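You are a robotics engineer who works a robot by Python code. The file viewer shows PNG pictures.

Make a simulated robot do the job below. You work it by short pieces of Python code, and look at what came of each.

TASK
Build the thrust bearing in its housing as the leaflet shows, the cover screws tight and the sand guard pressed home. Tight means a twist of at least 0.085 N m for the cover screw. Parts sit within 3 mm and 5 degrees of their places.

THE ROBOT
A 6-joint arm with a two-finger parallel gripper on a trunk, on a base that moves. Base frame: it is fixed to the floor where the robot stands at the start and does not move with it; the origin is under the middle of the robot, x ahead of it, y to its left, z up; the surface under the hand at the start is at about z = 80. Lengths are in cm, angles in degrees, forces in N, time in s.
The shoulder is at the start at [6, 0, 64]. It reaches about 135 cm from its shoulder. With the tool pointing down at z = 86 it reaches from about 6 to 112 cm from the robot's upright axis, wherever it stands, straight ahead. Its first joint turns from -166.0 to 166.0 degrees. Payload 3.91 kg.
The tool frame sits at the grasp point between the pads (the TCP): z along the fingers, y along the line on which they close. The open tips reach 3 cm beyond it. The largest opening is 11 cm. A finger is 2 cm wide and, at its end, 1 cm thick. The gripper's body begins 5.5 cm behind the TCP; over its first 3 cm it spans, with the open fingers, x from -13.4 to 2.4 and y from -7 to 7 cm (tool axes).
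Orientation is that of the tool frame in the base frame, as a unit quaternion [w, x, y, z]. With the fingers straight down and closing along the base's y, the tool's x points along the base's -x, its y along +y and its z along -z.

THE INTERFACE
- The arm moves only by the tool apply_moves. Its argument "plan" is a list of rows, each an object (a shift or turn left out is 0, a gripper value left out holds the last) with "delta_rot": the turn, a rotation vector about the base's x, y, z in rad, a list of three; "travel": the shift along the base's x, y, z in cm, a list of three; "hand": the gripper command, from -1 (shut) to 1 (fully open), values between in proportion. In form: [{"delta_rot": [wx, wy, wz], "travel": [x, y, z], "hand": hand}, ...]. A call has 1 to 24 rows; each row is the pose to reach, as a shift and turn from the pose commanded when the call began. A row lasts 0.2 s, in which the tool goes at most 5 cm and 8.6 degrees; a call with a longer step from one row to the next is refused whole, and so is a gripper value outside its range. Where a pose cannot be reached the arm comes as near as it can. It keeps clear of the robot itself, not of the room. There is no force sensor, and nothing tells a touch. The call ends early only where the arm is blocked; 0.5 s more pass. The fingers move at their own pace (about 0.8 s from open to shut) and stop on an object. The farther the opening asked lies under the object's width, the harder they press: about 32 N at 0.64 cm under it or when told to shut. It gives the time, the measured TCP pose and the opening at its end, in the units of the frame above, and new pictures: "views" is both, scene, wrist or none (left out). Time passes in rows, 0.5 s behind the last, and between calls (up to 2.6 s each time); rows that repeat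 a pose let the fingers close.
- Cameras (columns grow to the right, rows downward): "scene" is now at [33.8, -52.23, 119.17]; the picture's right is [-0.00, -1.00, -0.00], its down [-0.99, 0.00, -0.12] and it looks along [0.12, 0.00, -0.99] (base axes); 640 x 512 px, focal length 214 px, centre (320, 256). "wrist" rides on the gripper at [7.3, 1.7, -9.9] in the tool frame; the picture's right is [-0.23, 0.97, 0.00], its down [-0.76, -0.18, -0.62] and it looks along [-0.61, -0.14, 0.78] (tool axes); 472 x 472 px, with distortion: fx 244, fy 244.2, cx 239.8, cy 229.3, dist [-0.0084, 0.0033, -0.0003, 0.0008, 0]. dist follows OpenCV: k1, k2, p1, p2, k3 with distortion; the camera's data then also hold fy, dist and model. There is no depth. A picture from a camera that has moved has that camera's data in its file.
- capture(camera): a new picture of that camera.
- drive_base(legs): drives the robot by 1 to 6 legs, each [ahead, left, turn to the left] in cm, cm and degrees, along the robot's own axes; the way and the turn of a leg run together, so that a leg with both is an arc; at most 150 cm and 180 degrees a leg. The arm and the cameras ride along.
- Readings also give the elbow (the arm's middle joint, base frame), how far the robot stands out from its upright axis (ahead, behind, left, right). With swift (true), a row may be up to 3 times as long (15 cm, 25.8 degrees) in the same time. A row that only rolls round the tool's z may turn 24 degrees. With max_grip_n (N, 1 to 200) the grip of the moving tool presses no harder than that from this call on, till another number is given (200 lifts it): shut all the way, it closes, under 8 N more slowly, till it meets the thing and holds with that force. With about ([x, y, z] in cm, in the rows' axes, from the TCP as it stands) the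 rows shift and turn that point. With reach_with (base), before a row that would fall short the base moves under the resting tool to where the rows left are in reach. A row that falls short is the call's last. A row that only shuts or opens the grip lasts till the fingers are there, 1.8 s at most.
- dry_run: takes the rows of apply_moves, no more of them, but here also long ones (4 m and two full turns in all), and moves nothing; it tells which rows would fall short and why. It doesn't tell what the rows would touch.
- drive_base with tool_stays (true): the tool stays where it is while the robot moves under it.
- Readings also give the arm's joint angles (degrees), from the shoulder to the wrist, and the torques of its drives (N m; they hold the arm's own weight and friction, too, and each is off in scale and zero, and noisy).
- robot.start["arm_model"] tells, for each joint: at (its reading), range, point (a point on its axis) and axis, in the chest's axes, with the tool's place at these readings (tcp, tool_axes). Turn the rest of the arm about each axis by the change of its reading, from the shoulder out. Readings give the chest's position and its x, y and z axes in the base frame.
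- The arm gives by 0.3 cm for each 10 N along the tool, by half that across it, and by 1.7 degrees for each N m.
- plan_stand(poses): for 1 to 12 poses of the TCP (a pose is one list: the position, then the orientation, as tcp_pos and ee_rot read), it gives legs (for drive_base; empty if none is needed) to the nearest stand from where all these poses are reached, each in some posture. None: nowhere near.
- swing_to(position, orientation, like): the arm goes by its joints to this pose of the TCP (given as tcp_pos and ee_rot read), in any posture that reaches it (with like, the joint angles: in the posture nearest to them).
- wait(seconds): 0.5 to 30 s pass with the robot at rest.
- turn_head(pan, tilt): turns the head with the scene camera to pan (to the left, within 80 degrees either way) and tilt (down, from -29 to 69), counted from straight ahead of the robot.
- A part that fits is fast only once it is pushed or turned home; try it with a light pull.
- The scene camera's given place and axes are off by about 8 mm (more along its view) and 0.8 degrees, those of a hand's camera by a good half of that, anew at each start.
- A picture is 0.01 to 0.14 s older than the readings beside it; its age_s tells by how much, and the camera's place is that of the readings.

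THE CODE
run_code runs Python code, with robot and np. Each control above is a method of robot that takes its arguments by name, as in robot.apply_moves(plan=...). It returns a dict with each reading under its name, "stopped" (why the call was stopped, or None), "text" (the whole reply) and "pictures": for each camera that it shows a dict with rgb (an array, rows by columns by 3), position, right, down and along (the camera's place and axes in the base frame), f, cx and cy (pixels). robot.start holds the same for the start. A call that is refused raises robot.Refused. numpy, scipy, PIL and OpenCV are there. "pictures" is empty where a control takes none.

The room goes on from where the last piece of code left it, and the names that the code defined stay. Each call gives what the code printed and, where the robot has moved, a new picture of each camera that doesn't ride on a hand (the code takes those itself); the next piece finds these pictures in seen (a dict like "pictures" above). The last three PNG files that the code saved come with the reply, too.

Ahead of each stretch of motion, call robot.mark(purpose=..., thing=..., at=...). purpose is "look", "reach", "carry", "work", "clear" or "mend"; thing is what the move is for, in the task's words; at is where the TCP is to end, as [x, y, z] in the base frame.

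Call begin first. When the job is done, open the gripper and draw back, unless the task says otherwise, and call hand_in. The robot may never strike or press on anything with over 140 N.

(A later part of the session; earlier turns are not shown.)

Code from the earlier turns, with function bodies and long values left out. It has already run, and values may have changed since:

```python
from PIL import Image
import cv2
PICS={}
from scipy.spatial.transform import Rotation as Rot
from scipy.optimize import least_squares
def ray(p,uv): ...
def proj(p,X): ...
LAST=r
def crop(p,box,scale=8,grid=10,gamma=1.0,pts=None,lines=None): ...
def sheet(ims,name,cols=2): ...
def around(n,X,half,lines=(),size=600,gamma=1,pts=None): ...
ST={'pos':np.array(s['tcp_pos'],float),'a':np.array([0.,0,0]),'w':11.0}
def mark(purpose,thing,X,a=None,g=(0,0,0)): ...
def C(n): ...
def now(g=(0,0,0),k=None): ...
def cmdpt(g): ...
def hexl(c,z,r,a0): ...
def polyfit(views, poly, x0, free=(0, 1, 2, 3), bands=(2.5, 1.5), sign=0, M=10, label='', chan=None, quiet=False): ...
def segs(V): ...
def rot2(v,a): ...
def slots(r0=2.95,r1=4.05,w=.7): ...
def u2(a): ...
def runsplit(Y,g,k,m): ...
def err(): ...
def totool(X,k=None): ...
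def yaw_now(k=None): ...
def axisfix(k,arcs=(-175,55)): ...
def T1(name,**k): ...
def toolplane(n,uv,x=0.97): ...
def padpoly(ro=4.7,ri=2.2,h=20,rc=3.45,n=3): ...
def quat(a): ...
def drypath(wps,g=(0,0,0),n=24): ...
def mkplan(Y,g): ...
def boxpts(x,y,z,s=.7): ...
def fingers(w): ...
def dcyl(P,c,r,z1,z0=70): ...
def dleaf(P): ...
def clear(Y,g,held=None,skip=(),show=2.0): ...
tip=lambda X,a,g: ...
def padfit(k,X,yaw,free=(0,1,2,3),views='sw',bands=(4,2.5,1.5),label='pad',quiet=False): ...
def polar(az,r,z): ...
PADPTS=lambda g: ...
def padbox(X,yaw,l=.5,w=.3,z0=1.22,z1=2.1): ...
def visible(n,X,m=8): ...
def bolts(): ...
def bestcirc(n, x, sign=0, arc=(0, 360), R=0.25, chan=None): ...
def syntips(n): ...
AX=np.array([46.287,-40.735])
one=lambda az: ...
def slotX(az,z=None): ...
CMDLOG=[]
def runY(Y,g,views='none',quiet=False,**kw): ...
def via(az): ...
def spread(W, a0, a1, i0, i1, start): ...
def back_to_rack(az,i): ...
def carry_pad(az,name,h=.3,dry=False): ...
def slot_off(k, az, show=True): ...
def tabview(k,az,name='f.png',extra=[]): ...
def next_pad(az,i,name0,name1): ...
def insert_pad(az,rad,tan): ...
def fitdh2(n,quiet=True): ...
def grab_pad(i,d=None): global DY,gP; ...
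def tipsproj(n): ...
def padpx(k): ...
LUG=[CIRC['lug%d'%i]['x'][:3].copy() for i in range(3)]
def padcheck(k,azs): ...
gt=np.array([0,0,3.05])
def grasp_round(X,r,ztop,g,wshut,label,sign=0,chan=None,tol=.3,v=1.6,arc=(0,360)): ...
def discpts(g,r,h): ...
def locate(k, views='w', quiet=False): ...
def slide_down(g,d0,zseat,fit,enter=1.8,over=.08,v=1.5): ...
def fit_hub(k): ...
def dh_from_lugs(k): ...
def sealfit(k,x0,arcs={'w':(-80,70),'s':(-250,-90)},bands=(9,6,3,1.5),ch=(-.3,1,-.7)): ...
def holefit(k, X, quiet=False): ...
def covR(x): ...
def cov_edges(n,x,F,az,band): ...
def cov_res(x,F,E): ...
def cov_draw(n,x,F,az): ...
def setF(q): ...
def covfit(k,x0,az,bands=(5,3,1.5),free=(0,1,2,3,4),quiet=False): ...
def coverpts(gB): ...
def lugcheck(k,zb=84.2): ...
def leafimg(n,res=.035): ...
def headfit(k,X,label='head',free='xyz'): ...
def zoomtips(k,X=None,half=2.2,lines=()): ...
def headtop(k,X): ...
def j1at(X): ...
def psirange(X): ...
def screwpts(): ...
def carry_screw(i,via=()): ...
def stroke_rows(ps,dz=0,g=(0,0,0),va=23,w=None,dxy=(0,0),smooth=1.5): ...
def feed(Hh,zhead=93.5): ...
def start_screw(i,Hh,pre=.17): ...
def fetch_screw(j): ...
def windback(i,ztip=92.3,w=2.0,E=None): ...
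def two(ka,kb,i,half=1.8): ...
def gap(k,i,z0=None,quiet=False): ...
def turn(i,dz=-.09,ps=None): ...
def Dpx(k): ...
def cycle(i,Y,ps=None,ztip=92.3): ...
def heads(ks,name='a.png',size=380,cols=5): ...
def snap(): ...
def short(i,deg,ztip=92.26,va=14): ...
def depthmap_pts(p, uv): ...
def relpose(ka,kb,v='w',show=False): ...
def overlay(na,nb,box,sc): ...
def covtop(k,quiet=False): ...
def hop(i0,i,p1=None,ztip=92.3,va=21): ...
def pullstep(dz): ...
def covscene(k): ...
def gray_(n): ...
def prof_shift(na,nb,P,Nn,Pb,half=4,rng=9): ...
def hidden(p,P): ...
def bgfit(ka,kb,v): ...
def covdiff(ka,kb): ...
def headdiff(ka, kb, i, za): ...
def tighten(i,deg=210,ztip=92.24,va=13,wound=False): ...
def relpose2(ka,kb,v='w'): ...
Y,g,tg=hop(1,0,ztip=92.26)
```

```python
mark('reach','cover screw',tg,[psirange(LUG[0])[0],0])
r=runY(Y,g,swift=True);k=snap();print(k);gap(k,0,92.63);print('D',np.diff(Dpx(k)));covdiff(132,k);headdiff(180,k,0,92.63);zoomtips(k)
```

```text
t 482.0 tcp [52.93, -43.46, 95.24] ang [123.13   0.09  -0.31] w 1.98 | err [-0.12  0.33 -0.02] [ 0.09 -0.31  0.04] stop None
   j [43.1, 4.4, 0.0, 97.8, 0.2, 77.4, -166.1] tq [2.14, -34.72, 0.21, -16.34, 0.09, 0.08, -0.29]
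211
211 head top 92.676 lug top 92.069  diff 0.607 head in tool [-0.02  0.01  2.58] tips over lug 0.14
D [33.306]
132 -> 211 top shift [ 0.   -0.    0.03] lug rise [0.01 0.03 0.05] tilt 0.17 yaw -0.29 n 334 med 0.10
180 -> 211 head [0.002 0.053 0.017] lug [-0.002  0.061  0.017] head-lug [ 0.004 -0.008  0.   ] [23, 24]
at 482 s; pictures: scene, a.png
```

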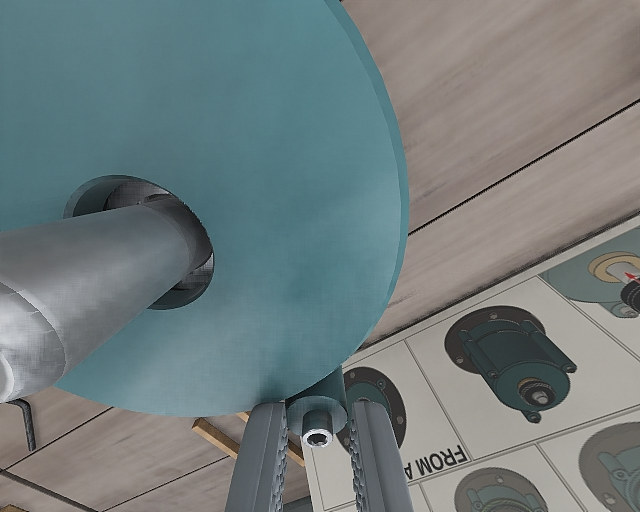

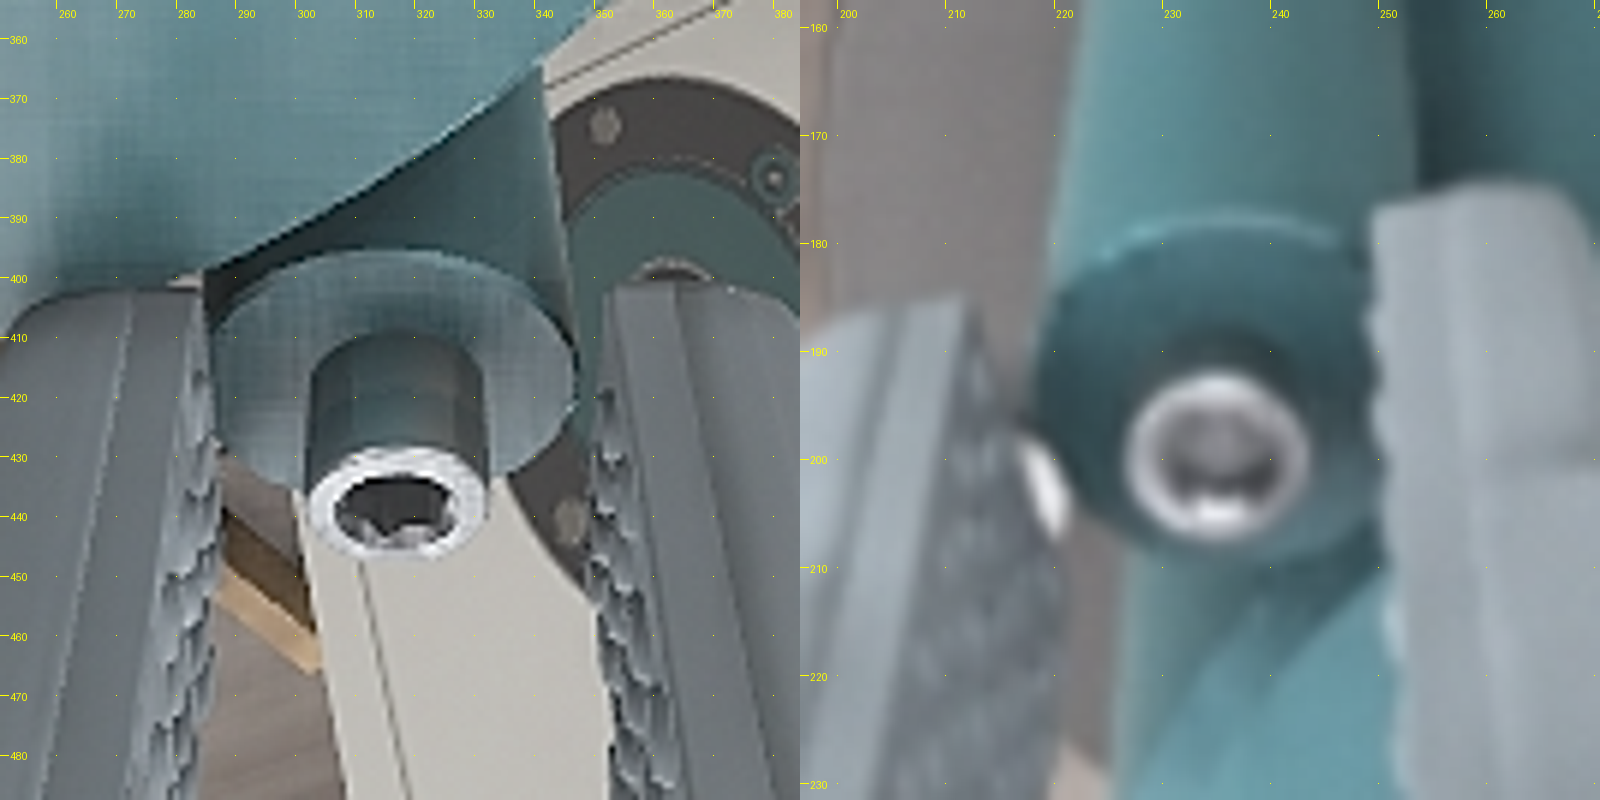

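```python
g=np.zeros(3)
def yawrows(steps,w=0.):
    ps=ST['a'][0]-np.cumsum(steps);return np.array([np.r_[ST['pos'],p_,0,0,w] for p_ in ps])
def tq7(n):
    T=np.array([LAST['joint torques']]+[robot.wait(seconds=.5)['joint torques'] for _ in range(n)]);print('tq7',T[:,6],'mean %.3f +- %.3f'%(T[:,6].mean(),.075/len(T)**.5),'others',T.mean(0).round(2));return T
pe=psirange(LUG[0])[1]
mark('work','cover screw',ST['pos'],[pe,0])
runY(np.r_[ST['pos']+[0,0,.04],ST['a'],0.][None],g);kc=snap()
tot=ST['a'][0]-(pe+40);end=[15,9,5,2.5,1.2,.6,.3,.15];mid=tot-24-sum(end)
runY(yawrows([8,16]+[mid/11]*11+end),g);k1=snap();T1_=tq7(11);k2=snap()
print(relpose2(k1,k2));gap(k2,0,92.63);heads([211,kc,k1,k2])
```

```text
t 482.5 tcp [52.91, -43.49, 95.24] ang [123.13  -0.01  -0.26] w 0.87 | err [-0.14  0.3  -0.06] [ 0.15 -0.21  0.04] stop None
   j [43.0, 4.5, 0.0, 97.8, 0.2, 77.6, -166.1] tq [1.49, -34.67, 0.11, -17.42, 0.39, -0.29, -0.32]
t 487.1 tcp [52.96, -43.52, 95.21] ang [-168.98   -0.2    -0.36] w 0.85 | err [-0.09  0.27 -0.09] [ 0.32  0.26 -0.06] stop None
   j [43.0, 4.6, 0.0, 97.5, 0.1, 78.0, 126.0] tq [1.83, -35.51, 0.29, -16.93, -0.21, 0.24, -0.28]
tq7 [-0.28 -0.28 -0.31 -0.27 -0.39 -0.24 -0.32 -0.31 -0.31 -0.37 -0.32 -0.42] mean -0.318 +- 0.022 others [  2.47 -36.03  -0.08 -16.56  -0.15   0.21  -0.32]
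{'t': np.float64(0.004019346204754137), 'r': np.float64(-0.0014928673029588693), 'z': np.float64(0.01004145982468637), 'wr': np.float64(-0.00744615986364186), 'wt': np.float64(0.021379176599859273), 'wz': np.float64(-0.13945877370224297), 'L': np.float64(64.00350972868448), 'n': 233}
214 head top 92.640 lug top 92.067  diff 0.573 head in tool [-0.06 -0.01  2.65] tips over lug 0.17
at 493 s; pictures: scene, a.png
```

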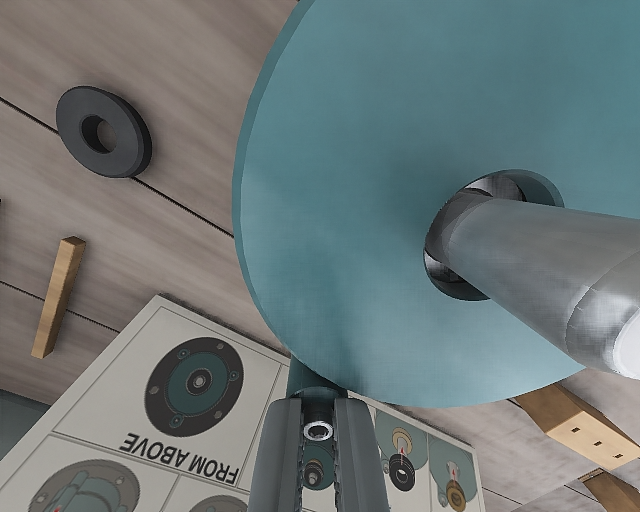

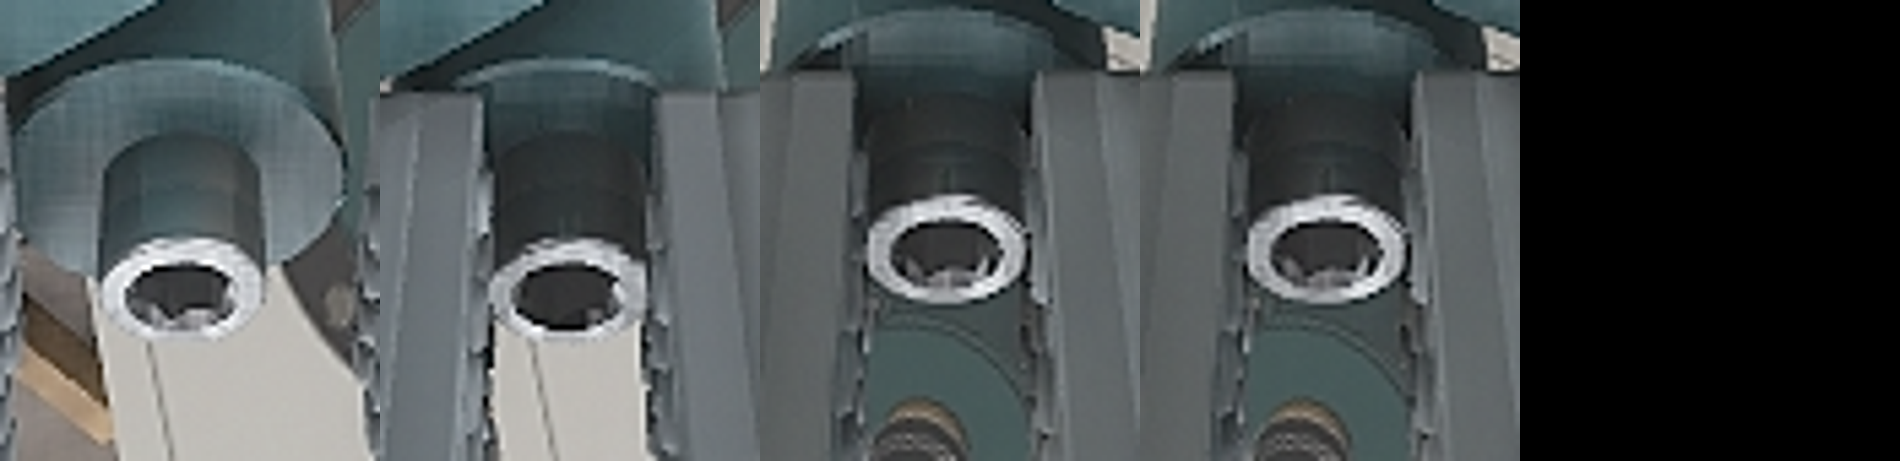

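```python
Y,g=stroke_rows(ST['a'][0]-30,0,np.zeros(3),va=16);print(Y[:,3].round(1))
runY(Y,g);k3=snap()
runY(np.r_[ST['pos']+[0,0,.04],ST['a'],2.0][None],g);k4=snap()
heads([211,k2,k3,k4],size=480,cols=4);covdiff(131,k4);gap(k4,0,92.63);print(k3,k4,np.diff(Dpx(k4)))
```

```text
[-173.  -183.9 -194.9 -198.9]
t 494.0 tcp [52.93, -43.54, 95.21] ang [161.47  -0.23   0.04] w 0.84 | err [-0.12  0.25 -0.09] [0.04 0.23 0.39] stop None
   j [42.9, 4.6, 0.0, 97.6, -0.1, 78.0, 155.6] tq [1.71, -36.05, 0.08, -17.25, 0.27, 0.25, -0.2]
t 494.7 tcp [52.97, -43.54, 95.23] ang [160.89  -0.45   0.08] w 2.06 | err [-0.08  0.25 -0.11] [ 0.08  0.45 -0.2 ] stop None
   j [42.9, 4.6, 0.0, 97.5, -0.1, 78.1, 156.2] tq [2.55, -35.07, -0.15, -16.66, 0.02, 0.2, -0.24]
131 -> 216 top shift [ 0.07  0.1  -0.01] lug rise [ 0.   -0.03  0.01] tilt 0.22 yaw -0.67 n 133 med 1.26
216 head top 92.618 lug top 92.082  diff 0.537 head in tool [-0.06 -0.    2.69] tips over lug 0.18
215 216 [34.031]
at 495 s; pictures: scene, a.png
```

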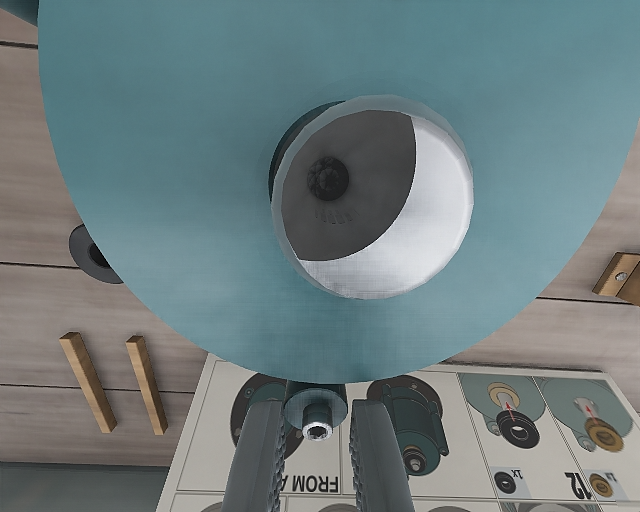

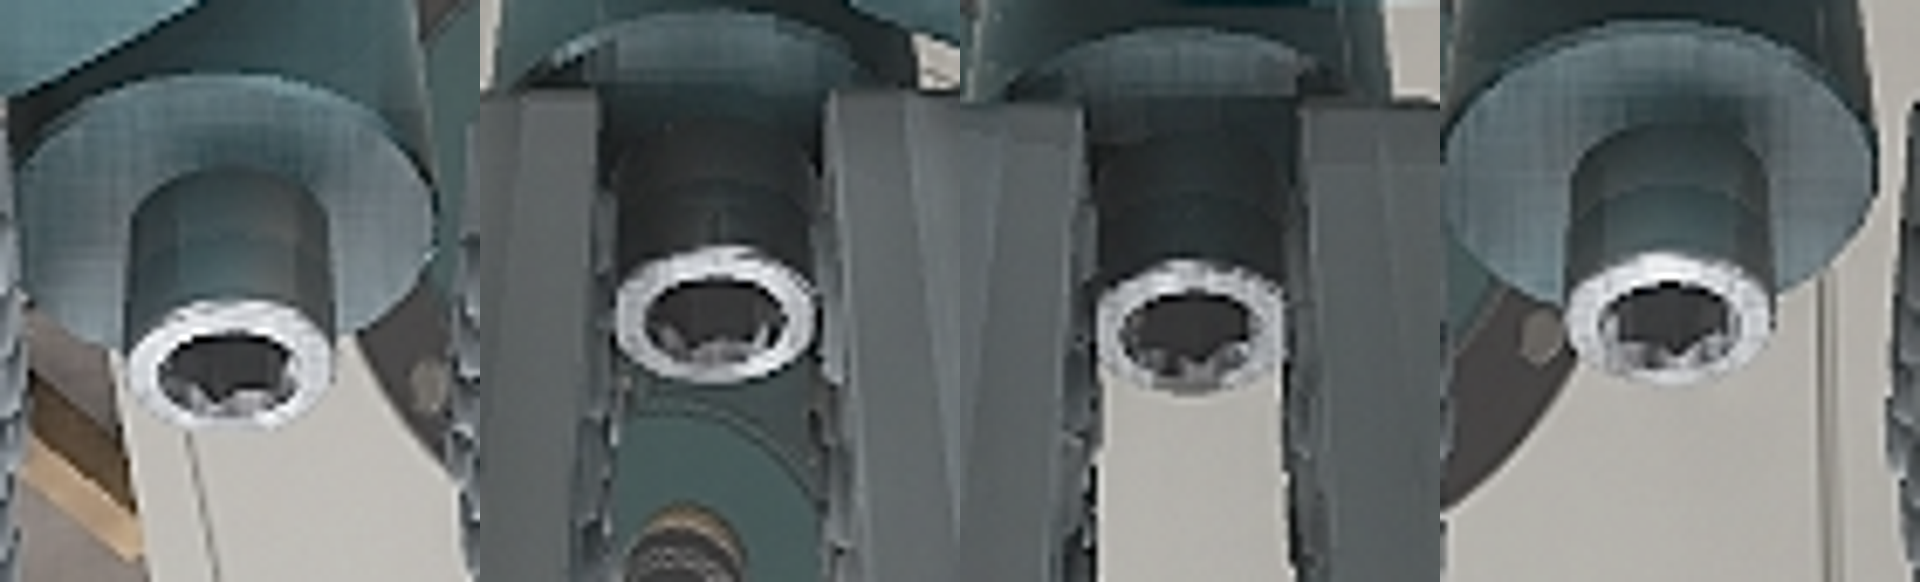

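```python
prev=None
for e in CMDLOG:
    if e[0]=='row': prev=e
    elif 91<=e[1]<=117 or 150<=e[1]<=190:
        k=e[1]
        try: z=now(k=k)[2];w=PICS['s%d'%k]['width']
        except: z=w=np.nan
        print(k,'cmd',prev[1].round(2),'yaw %.0f'%prev[2][0],'z pic %.2f'%z,'w',w,'tq2 %.1f tq4 %.1f tq6 %.2f'%(e[3][1],e[3][3],e[3][5]))
```

```text
91 cmd [ 63.46 -16.71  92.01] yaw -24 z pic 92.25 w 0.83 tq2 -27.9 tq4 -15.1 tq6 -0.03
92 cmd [ 45.59 -33.75 105.35] yaw 126 z pic 105.36 w 0.83 tq2 -20.7 tq4 -16.6 tq6 0.04
93 cmd [ 45.69 -33.67 104.05] yaw 126 z pic 104.11 w 0.83 tq2 -20.9 tq4 -16.4 tq6 0.05
94 cmd [ 45.71 -33.61 102.05] yaw 126 z pic 102.16 w 0.83 tq2 -21.2 tq4 -16.2 tq6 0.07
95 cmd [ 45.64 -33.61  95.95] yaw 126 z pic 96.03 w 0.83 tq2 -20.0 tq4 -15.6 tq6 -0.14
96 cmd [ 45.58 -33.66  95.3 ] yaw 126 z pic 95.64 w 0.83 tq2 -17.1 tq4 -15.0 tq6 -0.21
97 cmd [ 45.57 -33.67  95.21] yaw -206 z pic 95.51 w 0.83 tq2 -15.9 tq4 -14.1 tq6 0.19
98 cmd [ 45.57 -33.67  95.21] yaw -206 z pic 95.20 w 2.45 tq2 -20.9 tq4 -16.1 tq6 0.22
99 cmd [ 65.04 -12.98  92.06] yaw -24 z pic 92.07 w 2.45 tq2 -31.9 tq4 -15.9 tq6 -0.23
100 cmd [ 65.16 -13.05  92.26] yaw -24 z pic 92.29 w 0.88 tq2 -32.5 tq4 -17.1 tq6 -0.31
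101 cmd [ 40.68 -45.25 104.3 ] yaw 113 z pic 104.21 w 0.88 tq2 -25.8 tq4 -16.8 tq6 0.11
102 cmd [ 40.74 -45.01 103.92] yaw 113 z pic 103.88 w 0.88 tq2 -26.4 tq4 -16.4 tq6 0.23
103 cmd [ 40.72 -45.14  95.57] yaw 113 z pic 95.66 w 0.88 tq2 -26.4 tq4 -17.2 tq6 -0.12
104 cmd [ 40.78 -45.11  95.11] yaw 113 z pic 95.41 w 0.88 tq2 -24.2 tq4 -15.6 tq6 -0.13
105 cmd [ 40.82 -45.08  95.02] yaw -219 z pic 95.24 w 0.88 tq2 -24.2 tq4 -14.2 tq6 1.01
106 cmd [ 40.82 -45.08  95.17] yaw -219 z pic 95.16 w 2.34 tq2 -25.9 tq4 -15.7 tq6 0.27
107 cmd [66.8  -9.37 92.22] yaw -24 z pic 92.14 w 2.39 tq2 -32.3 tq4 -16.6 tq6 -0.29
108 cmd [66.8  -9.37 92.22] yaw -24 z pic 92.16 w 0.82 tq2 -33.5 tq4 -16.8 tq6 -0.20
109 cmd [ 52.96 -43.71 104.41] yaw 123 z pic 104.42 w 0.82 tq2 -36.3 tq4 -16.7 tq6 0.10
110 cmd [ 52.97 -43.54 103.89] yaw 123 z pic 104.03 w 0.82 tq2 -35.5 tq4 -16.4 tq6 0.04
111 cmd [ 53.03 -43.65 103.19] yaw 123 z pic 103.29 w 0.82 tq2 -35.2 tq4 -16.5 tq6 -0.03
112 cmd [ 53.01 -43.67  95.63] yaw 123 z pic 95.75 w 0.82 tq2 -34.4 tq4 -16.2 tq6 -0.49
113 cmd [ 52.97 -43.72  95.15] yaw 123 z pic 95.48 w 0.82 tq2 -31.7 tq4 -15.1 tq6 -0.42
114 cmd [ 52.94 -43.76  95.06] yaw -209 z pic 95.36 w 0.82 tq2 -28.5 tq4 -14.3 tq6 -0.44
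115 cmd [ 52.94 -43.76  95.3 ] yaw -209 z pic 95.23 w 1.89 tq2 -35.6 tq4 -16.5 tq6 0.14
116 cmd [ 53.05 -43.79  95.3 ] yaw 123 z pic 95.37 w 1.98 tq2 -34.4 tq4 -16.6 tq6 0.15
117 cmd [ 53.05 -43.79  95.3 ] yaw 123 z pic 95.36 w 0.9 tq2 -35.5 tq4 -17.0 tq6 0.32
150 cmd [ 40.66 -45.13  95.23] yaw -219 z pic 95.38 w 0.83 tq2 -23.9 tq4 -15.4 tq6 -0.43
151 cmd [ 40.66 -45.13  95.32] yaw -219 z pic 95.36 w 2.05 tq2 -27.5 tq4 -16.3 tq6 0.09
152 cmd [ 53.05 -43.79  95.28] yaw -209 z pic 95.35 w 2.05 tq2 -35.6 tq4 -16.4 tq6 0.00
153 cmd [ 53.05 -43.79  95.22] yaw -209 z pic 95.31 w 0.83 tq2 -34.7 tq4 -15.8 tq6 -0.31
154 cmd [ 53.05 -43.79  96.12] yaw -209 z pic 96.26 w 0.01 tq2 -35.0 tq4 -16.5 tq6 -0.06
155 cmd [ 53.05 -43.79  96.12] yaw -209 z pic 95.22 w 1.97 tq2 -35.1 tq4 -17.2 tq6 0.26
155 cmd [ 53.03 -43.78  95.06] yaw -194 z pic 95.22 w 1.97 tq2 -34.0 tq4 -15.7 tq6 0.03
156 cmd [ 53.03 -43.78  95.06] yaw -194 z pic 95.23 w 0.83 tq2 -34.2 tq4 -15.1 tq6 0.03
157 cmd [ 53.03 -43.78  95.06] yaw -209 z pic 95.22 w 0.83 tq2 -33.2 tq4 -14.2 tq6 0.04
159 cmd [ 53.03 -43.78  95.06] yaw -209 z pic 95.22 w 2.06 tq2 -33.2 tq4 -15.5 tq6 -0.09
160 cmd [ 53.03 -43.78  95.06] yaw -209 z pic 95.23 w 0.83 tq2 -34.0 tq4 -14.9 tq6 0.95
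161 cmd [ 53.03 -43.78  95.1 ] yaw -59 z pic 95.23 w 0.88 tq2 -33.7 tq4 -14.7 tq6 -0.61
162 cmd [ 53.03 -43.78  95.15] yaw -59 z pic 95.22 w 1.93 tq2 -33.1 tq4 -16.0 tq6 -0.71
163 cmd [ 45.63 -33.76  95.38] yaw 126 z pic 95.48 w 1.96 tq2 -20.8 tq4 -16.6 tq6 0.22
164 cmd [ 45.63 -33.76  95.2 ] yaw 126 z pic 95.43 w 0.92 tq2 -19.3 tq4 -16.4 tq6 0.12
164 cmd [ 45.63 -33.76  95.2 ] yaw 126 z pic 95.43 w 0.92 tq2 -17.9 tq4 -15.3 tq6 -0.06
165 cmd [ 45.63 -33.76  95.75] yaw 126 z pic 95.43 w 0.92 tq2 -26.9 tq4 -22.0 tq6 -0.39
166 cmd [ 45.63 -33.76  96.05] yaw 126 z pic 95.53 w 0.93 tq2 -31.3 tq4 -23.9 tq6 -0.14
167 cmd [ 45.63 -33.76  95.36] yaw -206 z pic 95.47 w 0.92 tq2 -20.4 tq4 -15.1 tq6 -0.08
168 cmd [ 45.63 -33.76  95.41] yaw -206 z pic 95.50 w 2.0 tq2 -21.7 tq4 -16.8 tq6 0.28
169 cmd [ 40.66 -45.13  95.42] yaw -219 z pic 95.42 w 2.0 tq2 -27.6 tq4 -16.2 tq6 0.07
170 cmd [ 40.66 -45.13  95.37] yaw -219 z pic 95.41 w 0.83 tq2 -26.4 tq4 -17.1 tq6 0.28
171 cmd [ 40.66 -45.13  95.41] yaw -39 z pic 95.46 w 0.83 tq2 -24.6 tq4 -15.2 tq6 -0.72
172 cmd [ 40.66 -45.13  95.46] yaw -39 z pic 95.50 w 2.05 tq2 -27.4 tq4 -17.2 tq6 -0.08
173 cmd [ 53.05 -43.79  95.27] yaw -59 z pic 95.28 w 2.05 tq2 -35.0 tq4 -16.6 tq6 -0.42
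174 cmd [ 53.05 -43.79  95.24] yaw -59 z pic 95.27 w 0.9 tq2 -32.6 tq4 -15.8 tq6 -0.64
175 cmd [ 53.05 -43.79  95.28] yaw 123 z pic 95.29 w 0.87 tq2 -35.2 tq4 -17.2 tq6 -0.48
176 cmd [ 53.05 -43.79  95.33] yaw 123 z pic 95.32 w 1.98 tq2 -36.3 tq4 -16.5 tq6 -0.03
177 cmd [ 53.07 -43.79  94.37] yaw -27 z pic 95.17 w 1.48 tq2 -23.7 tq4 -10.5 tq6 -0.43
178 cmd [ 53.07 -43.79  94.37] yaw -27 z pic 95.15 w 0.85 tq2 -23.3 tq4 -10.3 tq6 -0.92
179 cmd [ 53.07 -43.79  95.27] yaw 123 z pic 95.18 w 0.88 tq2 -31.6 tq4 -20.4 tq6 -4.72
180 cmd [ 53.07 -43.79  95.32] yaw 123 z pic 95.29 w 1.99 tq2 -36.2 tq4 -16.4 tq6 0.12
181 cmd [ 40.66 -45.13  95.3 ] yaw 113 z pic 95.43 w 1.99 tq2 -26.7 tq4 -16.3 tq6 0.01
182 cmd [ 40.66 -45.13  95.3 ] yaw 113 z pic 95.42 w 0.89 tq2 -26.8 tq4 -15.9 tq6 -0.01
183 cmd [ 40.66 -45.13  95.21] yaw -219 z pic 95.26 w 0.89 tq2 -26.7 tq4 -17.1 tq6 0.10
184 cmd [ 40.66 -45.13  95.25] yaw -219 z pic 95.29 w 2.01 tq2 -26.6 tq4 -17.0 tq6 0.18
185 cmd [ 40.66 -45.13  95.27] yaw -59 z pic 95.28 w 2.03 tq2 -26.4 tq4 -17.6 tq6 -0.37
185 cmd [ 40.66 -45.13  95.23] yaw -219 z pic 95.28 w 2.03 tq2 -26.6 tq4 -16.9 tq6 0.38
185 cmd [ 40.66 -45.13  95.27] yaw -219 z pic 95.28 w 2.03 tq2 -26.0 tq4 -16.6 tq6 0.14
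186 cmd [ 45.66 -33.76  95.33] yaw 126 z pic 95.40 w 2.03 tq2 -21.3 tq4 -16.7 tq6 0.02
187 cmd [ 45.66 -33.76  95.33] yaw 126 z pic 95.41 w 0.85 tq2 -20.7 tq4 -16.6 tq6 -0.23
188 cmd [ 45.66 -33.76  95.26] yaw -206 z pic 95.34 w 0.85 tq2 -20.7 tq4 -16.9 tq6 0.35
189 cmd [ 45.66 -33.76  95.33] yaw -206 z pic 95.44 w 2.04 tq2 -20.2 tq4 -16.3 tq6 0.24
190 cmd [ 45.66 -33.76  95.33] yaw 126 z pic 95.39 w 2.04 tq2 -20.0 tq4 -16.9 tq6 0.17
at 495 s; pictures: none, as the robot has not moved
```

```python
ks=[k for k in range(113,217) if 0.7<PICS['s%d'%k]['width']<1.0]
def fedges(k):
    im=PICS['s%d'%k]['rgb'].astype(np.float32).mean(2)[455:510];return im
ref=fedges(209);out={}
def shift1(A,B,c0,c1):
    gA=cv2.Sobel(cv2.GaussianBlur(A,(0,0),.9),cv2.CV_32F,1,0);gB=cv2.Sobel(cv2.GaussianBlur(B,(0,0),.9),cv2.CV_32F,1,0)
    T=gA[8:-8,c0:c1];R=cv2.matchTemplate(gB[4:-4,c0-5:c1+5],T,cv2.TM_CCOEFF_NORMED);j,i=np.unravel_index(R.argmax(),R.shape)
    if i in(0,R.shape[1]-1): return np.nan,0
    y0,y1,y2=R[j,i-1:i+2];return i-5+.5*(y0-y2)/(y0-2*y1+y2),y1
for k in ks:
    B=fedges(k);l,ql=shift1(ref,B,262,298);r_,qr=shift1(ref,B,338,374);out[k]=(r_-l)
    print(k,'read',PICS['s%d'%k]['width'],'gap px %.2f'%(r_-l),'mid %.2f'%((r_+l)/2),'q %.2f %.2f'%(ql,qr))
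sheet([crop(PICS['s%d'%kk],(240,385,400,512),4,0,gamma=.8) for kk in (209,214,215)],'a.png',3)
```

```text
113 read 0.82 gap px -2.11 mid 1.16 q 0.90 0.86
114 read 0.82 gap px -1.03 mid -0.25 q 0.84 0.86
117 read 0.9 gap px -0.09 mid 1.09 q 0.88 0.82
118 read 0.9 gap px 0.96 mid -0.23 q 0.83 0.81
121 read 0.86 gap px -2.06 mid 1.13 q 0.89 0.87
122 read 0.85 gap px -0.97 mid -0.27 q 0.87 0.87
125 read 0.91 gap px -0.12 mid 1.07 q 0.86 0.84
126 read 0.9 gap px 0.47 mid -0.07 q 0.81 0.87
129 read 0.84 gap px -2.18 mid 1.12 q 0.87 0.86
130 read 0.83 gap px -1.57 mid -0.14 q 0.83 0.73
133 read 0.89 gap px -0.39 mid 1.09 q 0.82 0.83
134 read 0.86 gap px -0.13 mid -0.22 q 0.92 0.77
137 read 0.88 gap px nan mid nan q 0.22 0.00
138 read 0.82 gap px -1.41 mid -0.01 q 0.83 0.69
141 read 0.91 gap px -0.22 mid 1.99 q 0.82 0.79
142 read 0.91 gap px 0.31 mid 0.03 q 0.93 0.97
145 read 0.85 gap px -2.13 mid 1.98 q 0.83 0.80
146 read 0.85 gap px -1.73 mid 0.07 q 0.94 0.95
149 read 0.91 gap px -0.14 mid 1.98 q 0.81 0.81
150 read 0.83 gap px -1.84 mid -0.04 q 0.95 0.97
153 read 0.83 gap px -1.45 mid -0.07 q 0.82 0.82
156 read 0.83 gap px -0.27 mid -0.28 q 0.66 0.50
157 read 0.83 gap px -1.04 mid -0.14 q 0.81 0.75
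158 read 0.83 gap px -1.10 mid -0.19 q 0.81 0.72
160 read 0.83 gap px -1.08 mid -0.24 q 0.81 0.78
161 read 0.88 gap px nan mid nan q 0.00 -0.09
164 read 0.92 gap px -0.10 mid 0.94 q 0.91 0.90
165 read 0.92 gap px -0.11 mid 0.93 q 0.92 0.90
166 read 0.93 gap px 0.27 mid 1.00 q 0.84 0.89
167 read 0.92 gap px 1.14 mid -0.30 q 0.81 0.79
170 read 0.83 gap px -2.00 mid -0.08 q 0.96 0.94
171 read 0.83 gap px nan mid nan q 0.16 0.00
174 read 0.9 gap px nan mid nan q 0.00 0.00
175 read 0.87 gap px -1.04 mid 1.28 q 0.85 0.82
178 read 0.85 gap px nan mid nan q 0.16 0.00
179 read 0.88 gap px -1.03 mid 1.37 q 0.83 0.84
182 read 0.89 gap px -0.22 mid 2.00 q 0.82 0.81
183 read 0.89 gap px 0.31 mid 0.02 q 0.94 0.97
187 read 0.85 gap px -2.11 mid 1.01 q 0.89 0.93
188 read 0.85 gap px -0.50 mid -0.38 q 0.85 0.81
191 read 0.86 gap px -0.24 mid 0.94 q 0.91 0.89
192 read 0.86 gap px 1.06 mid -0.26 q 0.84 0.77
195 read 0.84 gap px -2.25 mid 0.93 q 0.90 0.91
196 read 0.83 gap px -1.17 mid -0.38 q 0.78 0.76
199 read 0.87 gap px nan mid nan q 0.00 0.00
200 read 0.88 gap px -0.83 mid -0.26 q 0.82 0.78
204 read 0.89 gap px -0.23 mid 1.91 q 0.82 0.79
205 read 0.88 gap px -0.16 mid 0.03 q 0.97 0.98
208 read 0.84 gap px -1.63 mid 2.00 q 0.81 0.76
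209 read 0.89 gap px 0.00 mid 0.03 q 1.00 1.00
212 read 0.87 gap px -1.39 mid 1.28 q 0.87 0.79
213 read 0.85 gap px 1.10 mid -0.48 q 0.27 0.16
214 read 0.85 gap px -0.68 mid -1.40 q 0.29 0.14
215 read 0.84 gap px -0.35 mid -0.10 q 0.77 0.59
at 495 s; pictures: a.png
```

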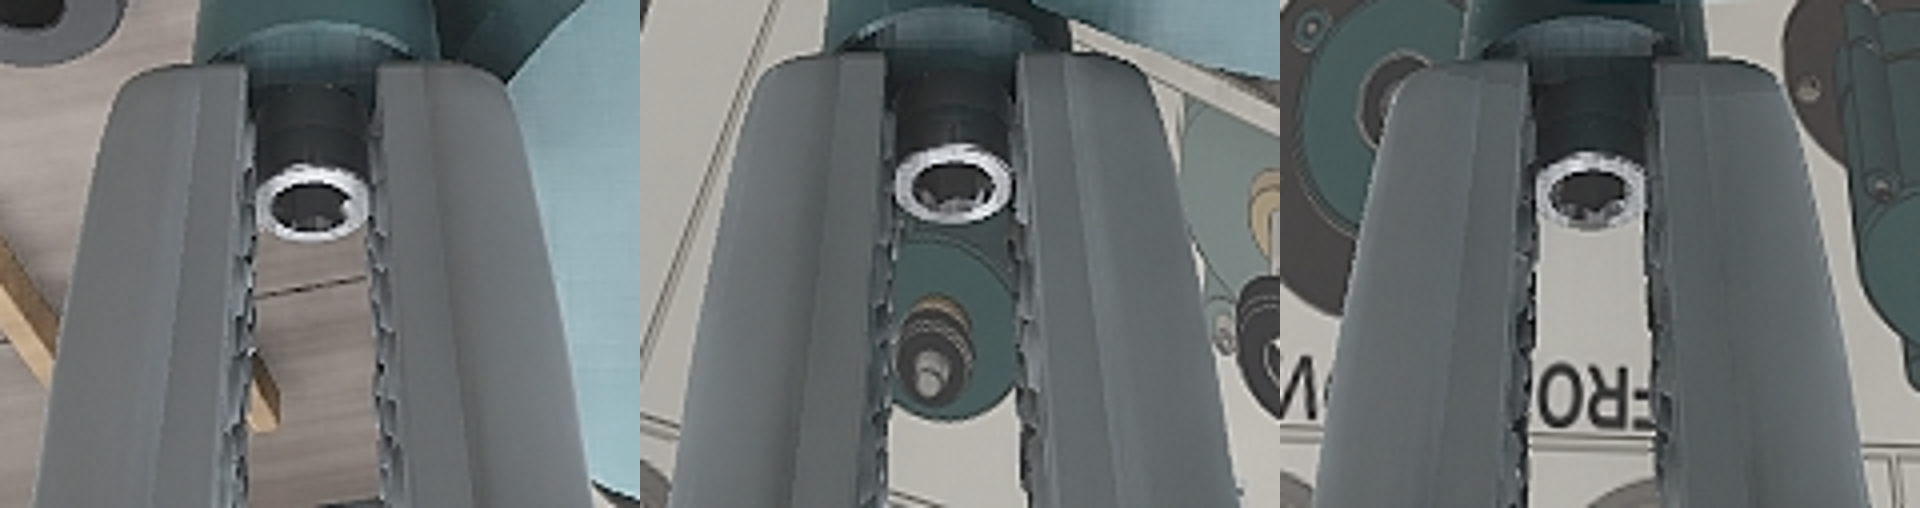

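```python
heads([139,159,216,176,180,211],name='a.png',size=320,cols=6)
im=Image.fromarray(PICS['s216']['rgb'][360:512,360:640]).rotate(180).resize((280*6,152*6),Image.LANCZOS);im.save('b.png')
G0=np.array([46.1,-58.9,81.1]);B0=np.array([35.78,-26.3,81.4])
def best_views(X,n=6,margin=25):
    L=[]
    for nm in PICS:
        try:
            p=C(nm);d=(X-np.array(p['position']));z=d@p['along']
            if z<3: continue
            uv=proj(p,X)[0];h,w=p['rgb'].shape[:2];s=p['f']/z
            m=2.7*s
            if m<uv[0]<w-m and m<uv[1]<h-m: L.append((round(p['f']/np.linalg.norm(d),1),nm,round(np.degrees(np.arctan2(-d[2],np.hypot(*d[:2])))),round(np.degrees(np.arctan2(-d[1],-d[0])))))
        except Exception as e: pass
    return sorted(L,reverse=True)[:n]
print(best_views(G0,40));print(best_views(B0,40))
```

```text
[(np.float64(25.6), 's56', 75, -95), (np.float64(13.9), 's32', 44, 47), (np.float64(13.1), 's78', 40, 122), (np.float64(13.1), 's77', 40, 122), (np.float64(13.1), 's76', 39, 121), (np.float64(11.9), 'w58', 37, -122), (np.float64(11.9), 'w57', 37, -121), (np.float64(11.7), 's172', 59, 87), (np.float64(11.7), 's171', 59, 87), (np.float64(11.5), 's75', 47, 122), (np.float64(10.8), 'w78', 54, 52), (np.float64(10.8), 'w77', 54, 52), (np.float64(10.8), 'w76', 54, 53), (np.float64(10.6), 'w68', 31, -36), (np.float64(10.6), 'w56', 44, -121), (np.float64(10.5), 'w69', 31, -36), (np.float64(10.3), 's214', 49, 92), (np.float64(10.3), 's213', 48, 92), (np.float64(10.2), 's174', 48, 40), (np.float64(10.2), 's173', 48, 40), (np.float64(10.2), 's162', 48, 39), (np.float64(10.2), 's161', 48, 40), (np.float64(10.2), 's137', 48, 40), (np.float64(10.2), 's136', 48, 40), (np.float64(10.0), 'w67', 38, -37), (np.float64(10.0), 's85', 45, 141), (np.float64(9.7), 'w75', 58, 53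), (np.float64(9.3), 'w24', 42, 82), (np.float64(9.3), 's156', 43, 92), (np.float64(9.3), 's155', 42, 92), (np.float64(9.2), 'w23', 43, 82), (np.float64(9.1), 'w10', 41, 86), (np.float64(9.1), 's215', 42, 91), (np.float64(9.0), 'w34', 40, 89), (np.float64(9.0), 'w22', 43, 82), (np.float64(9.0), 's216', 41, 91), (np.float64(9.0), 's178', 40, 41), (np.float64(9.0), 's177', 40, 41), (np.float64(8.9), 'w21', 45, 82), (np.float64(8.9), 'w17', 43, 86)]
[(np.float64(13.4), 's98', 72, -54), (np.float64(13.3), 's201', 72, -53), (np.float64(13.3), 's200', 72, -55), (np.float64(13.3), 's196', 72, -53), (np.float64(13.3), 's192', 72, -54), (np.float64(13.2), 's197', 72, -53), (np.float64(13.2), 's193', 72, -53), (np.float64(13.2), 's189', 73, -54), (np.float64(13.2), 's188', 72, -55), (np.float64(13.1), 's97', 73, -55), (np.float64(13.1), 's195', 71, -14), (np.float64(13.1), 's194', 71, -12), (np.float64(13.1), 's191', 71, -13), (np.float64(13.1), 's190', 71, -12), (np.float64(13.1), 's187', 71, -13), (np.float64(13.1), 's186', 71, -12), (np.float64(13.1), 's168', 73, -53), (np.float64(13.1), 's167', 72, -55), (np.float64(13.1), 's165', 71, -13), (np.float64(13.1), 's164', 71, -14), (np.float64(13.0), 's96', 71, -13), (np.float64(13.0), 's166', 71, -13), (np.float64(13.0), 's163', 71, -12), (np.float64(12.7), 's95', 72, -11), (np.float64(9.6), 's54', 49, -29), (np.float64(9.4), 's94', 76, -12), (np.float64(9.2), 'w49', 40, -59), (np.float64(9.1), 'w48', 42, -60), (np.float64(9.1), 'w29', 40, -51), (np.float64(9.0), 'w47', 42, -60), (np.float64(9.0), 'w28', 41, -51), (np.float64(8.9), 's53', 52, -30), (np.float64(8.9), 's199', 40, -21), (np.float64(8.9), 's198', 40, -21), (np.float64(8.8), 'w27', 42, -51), (np.float64(8.7), 'w55', 41, -73), (np.float64(8.7), 's93', 77, -12), (np.float64(8.7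), 's86', 22, -93), (np.float64(8.6), 's60', 45, -29), (np.float64(8.2), 'w195', 51, -49)]
at 495 s; pictures: a.png, b.png
```

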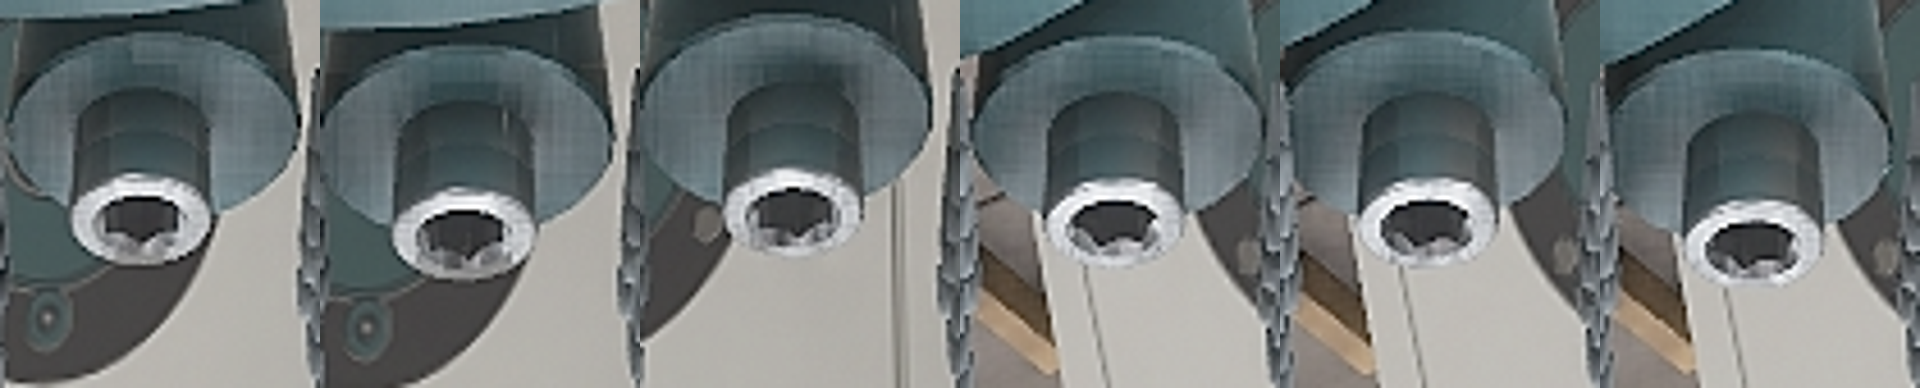

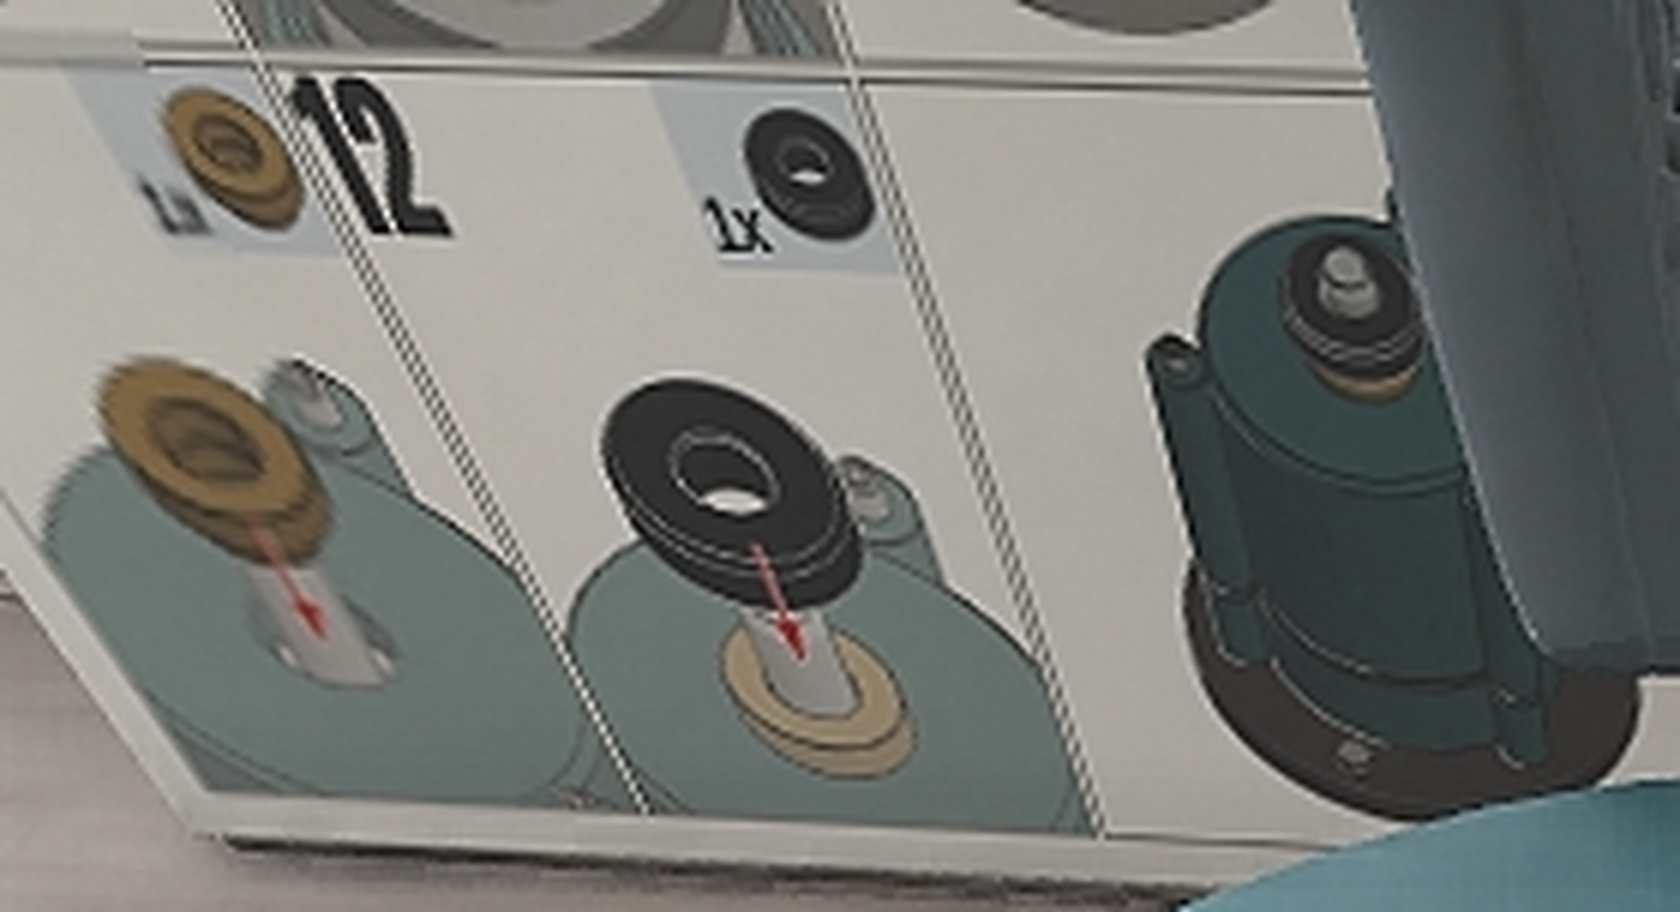

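```python
sheet([around(n,G0,3.6,size=600,gamma=.6) for n in('s56','s32','s78','w58','s172','s214')],'a.png',3)
sheet([around(n,B0,3.2,size=600,gamma=.8) for n in('s201','s54','w49','s199','s86','s60')],'b.png',3)
print(gt)
```

```text
[0.   0.   3.05]
at 495 s; pictures: a.png, b.png
```

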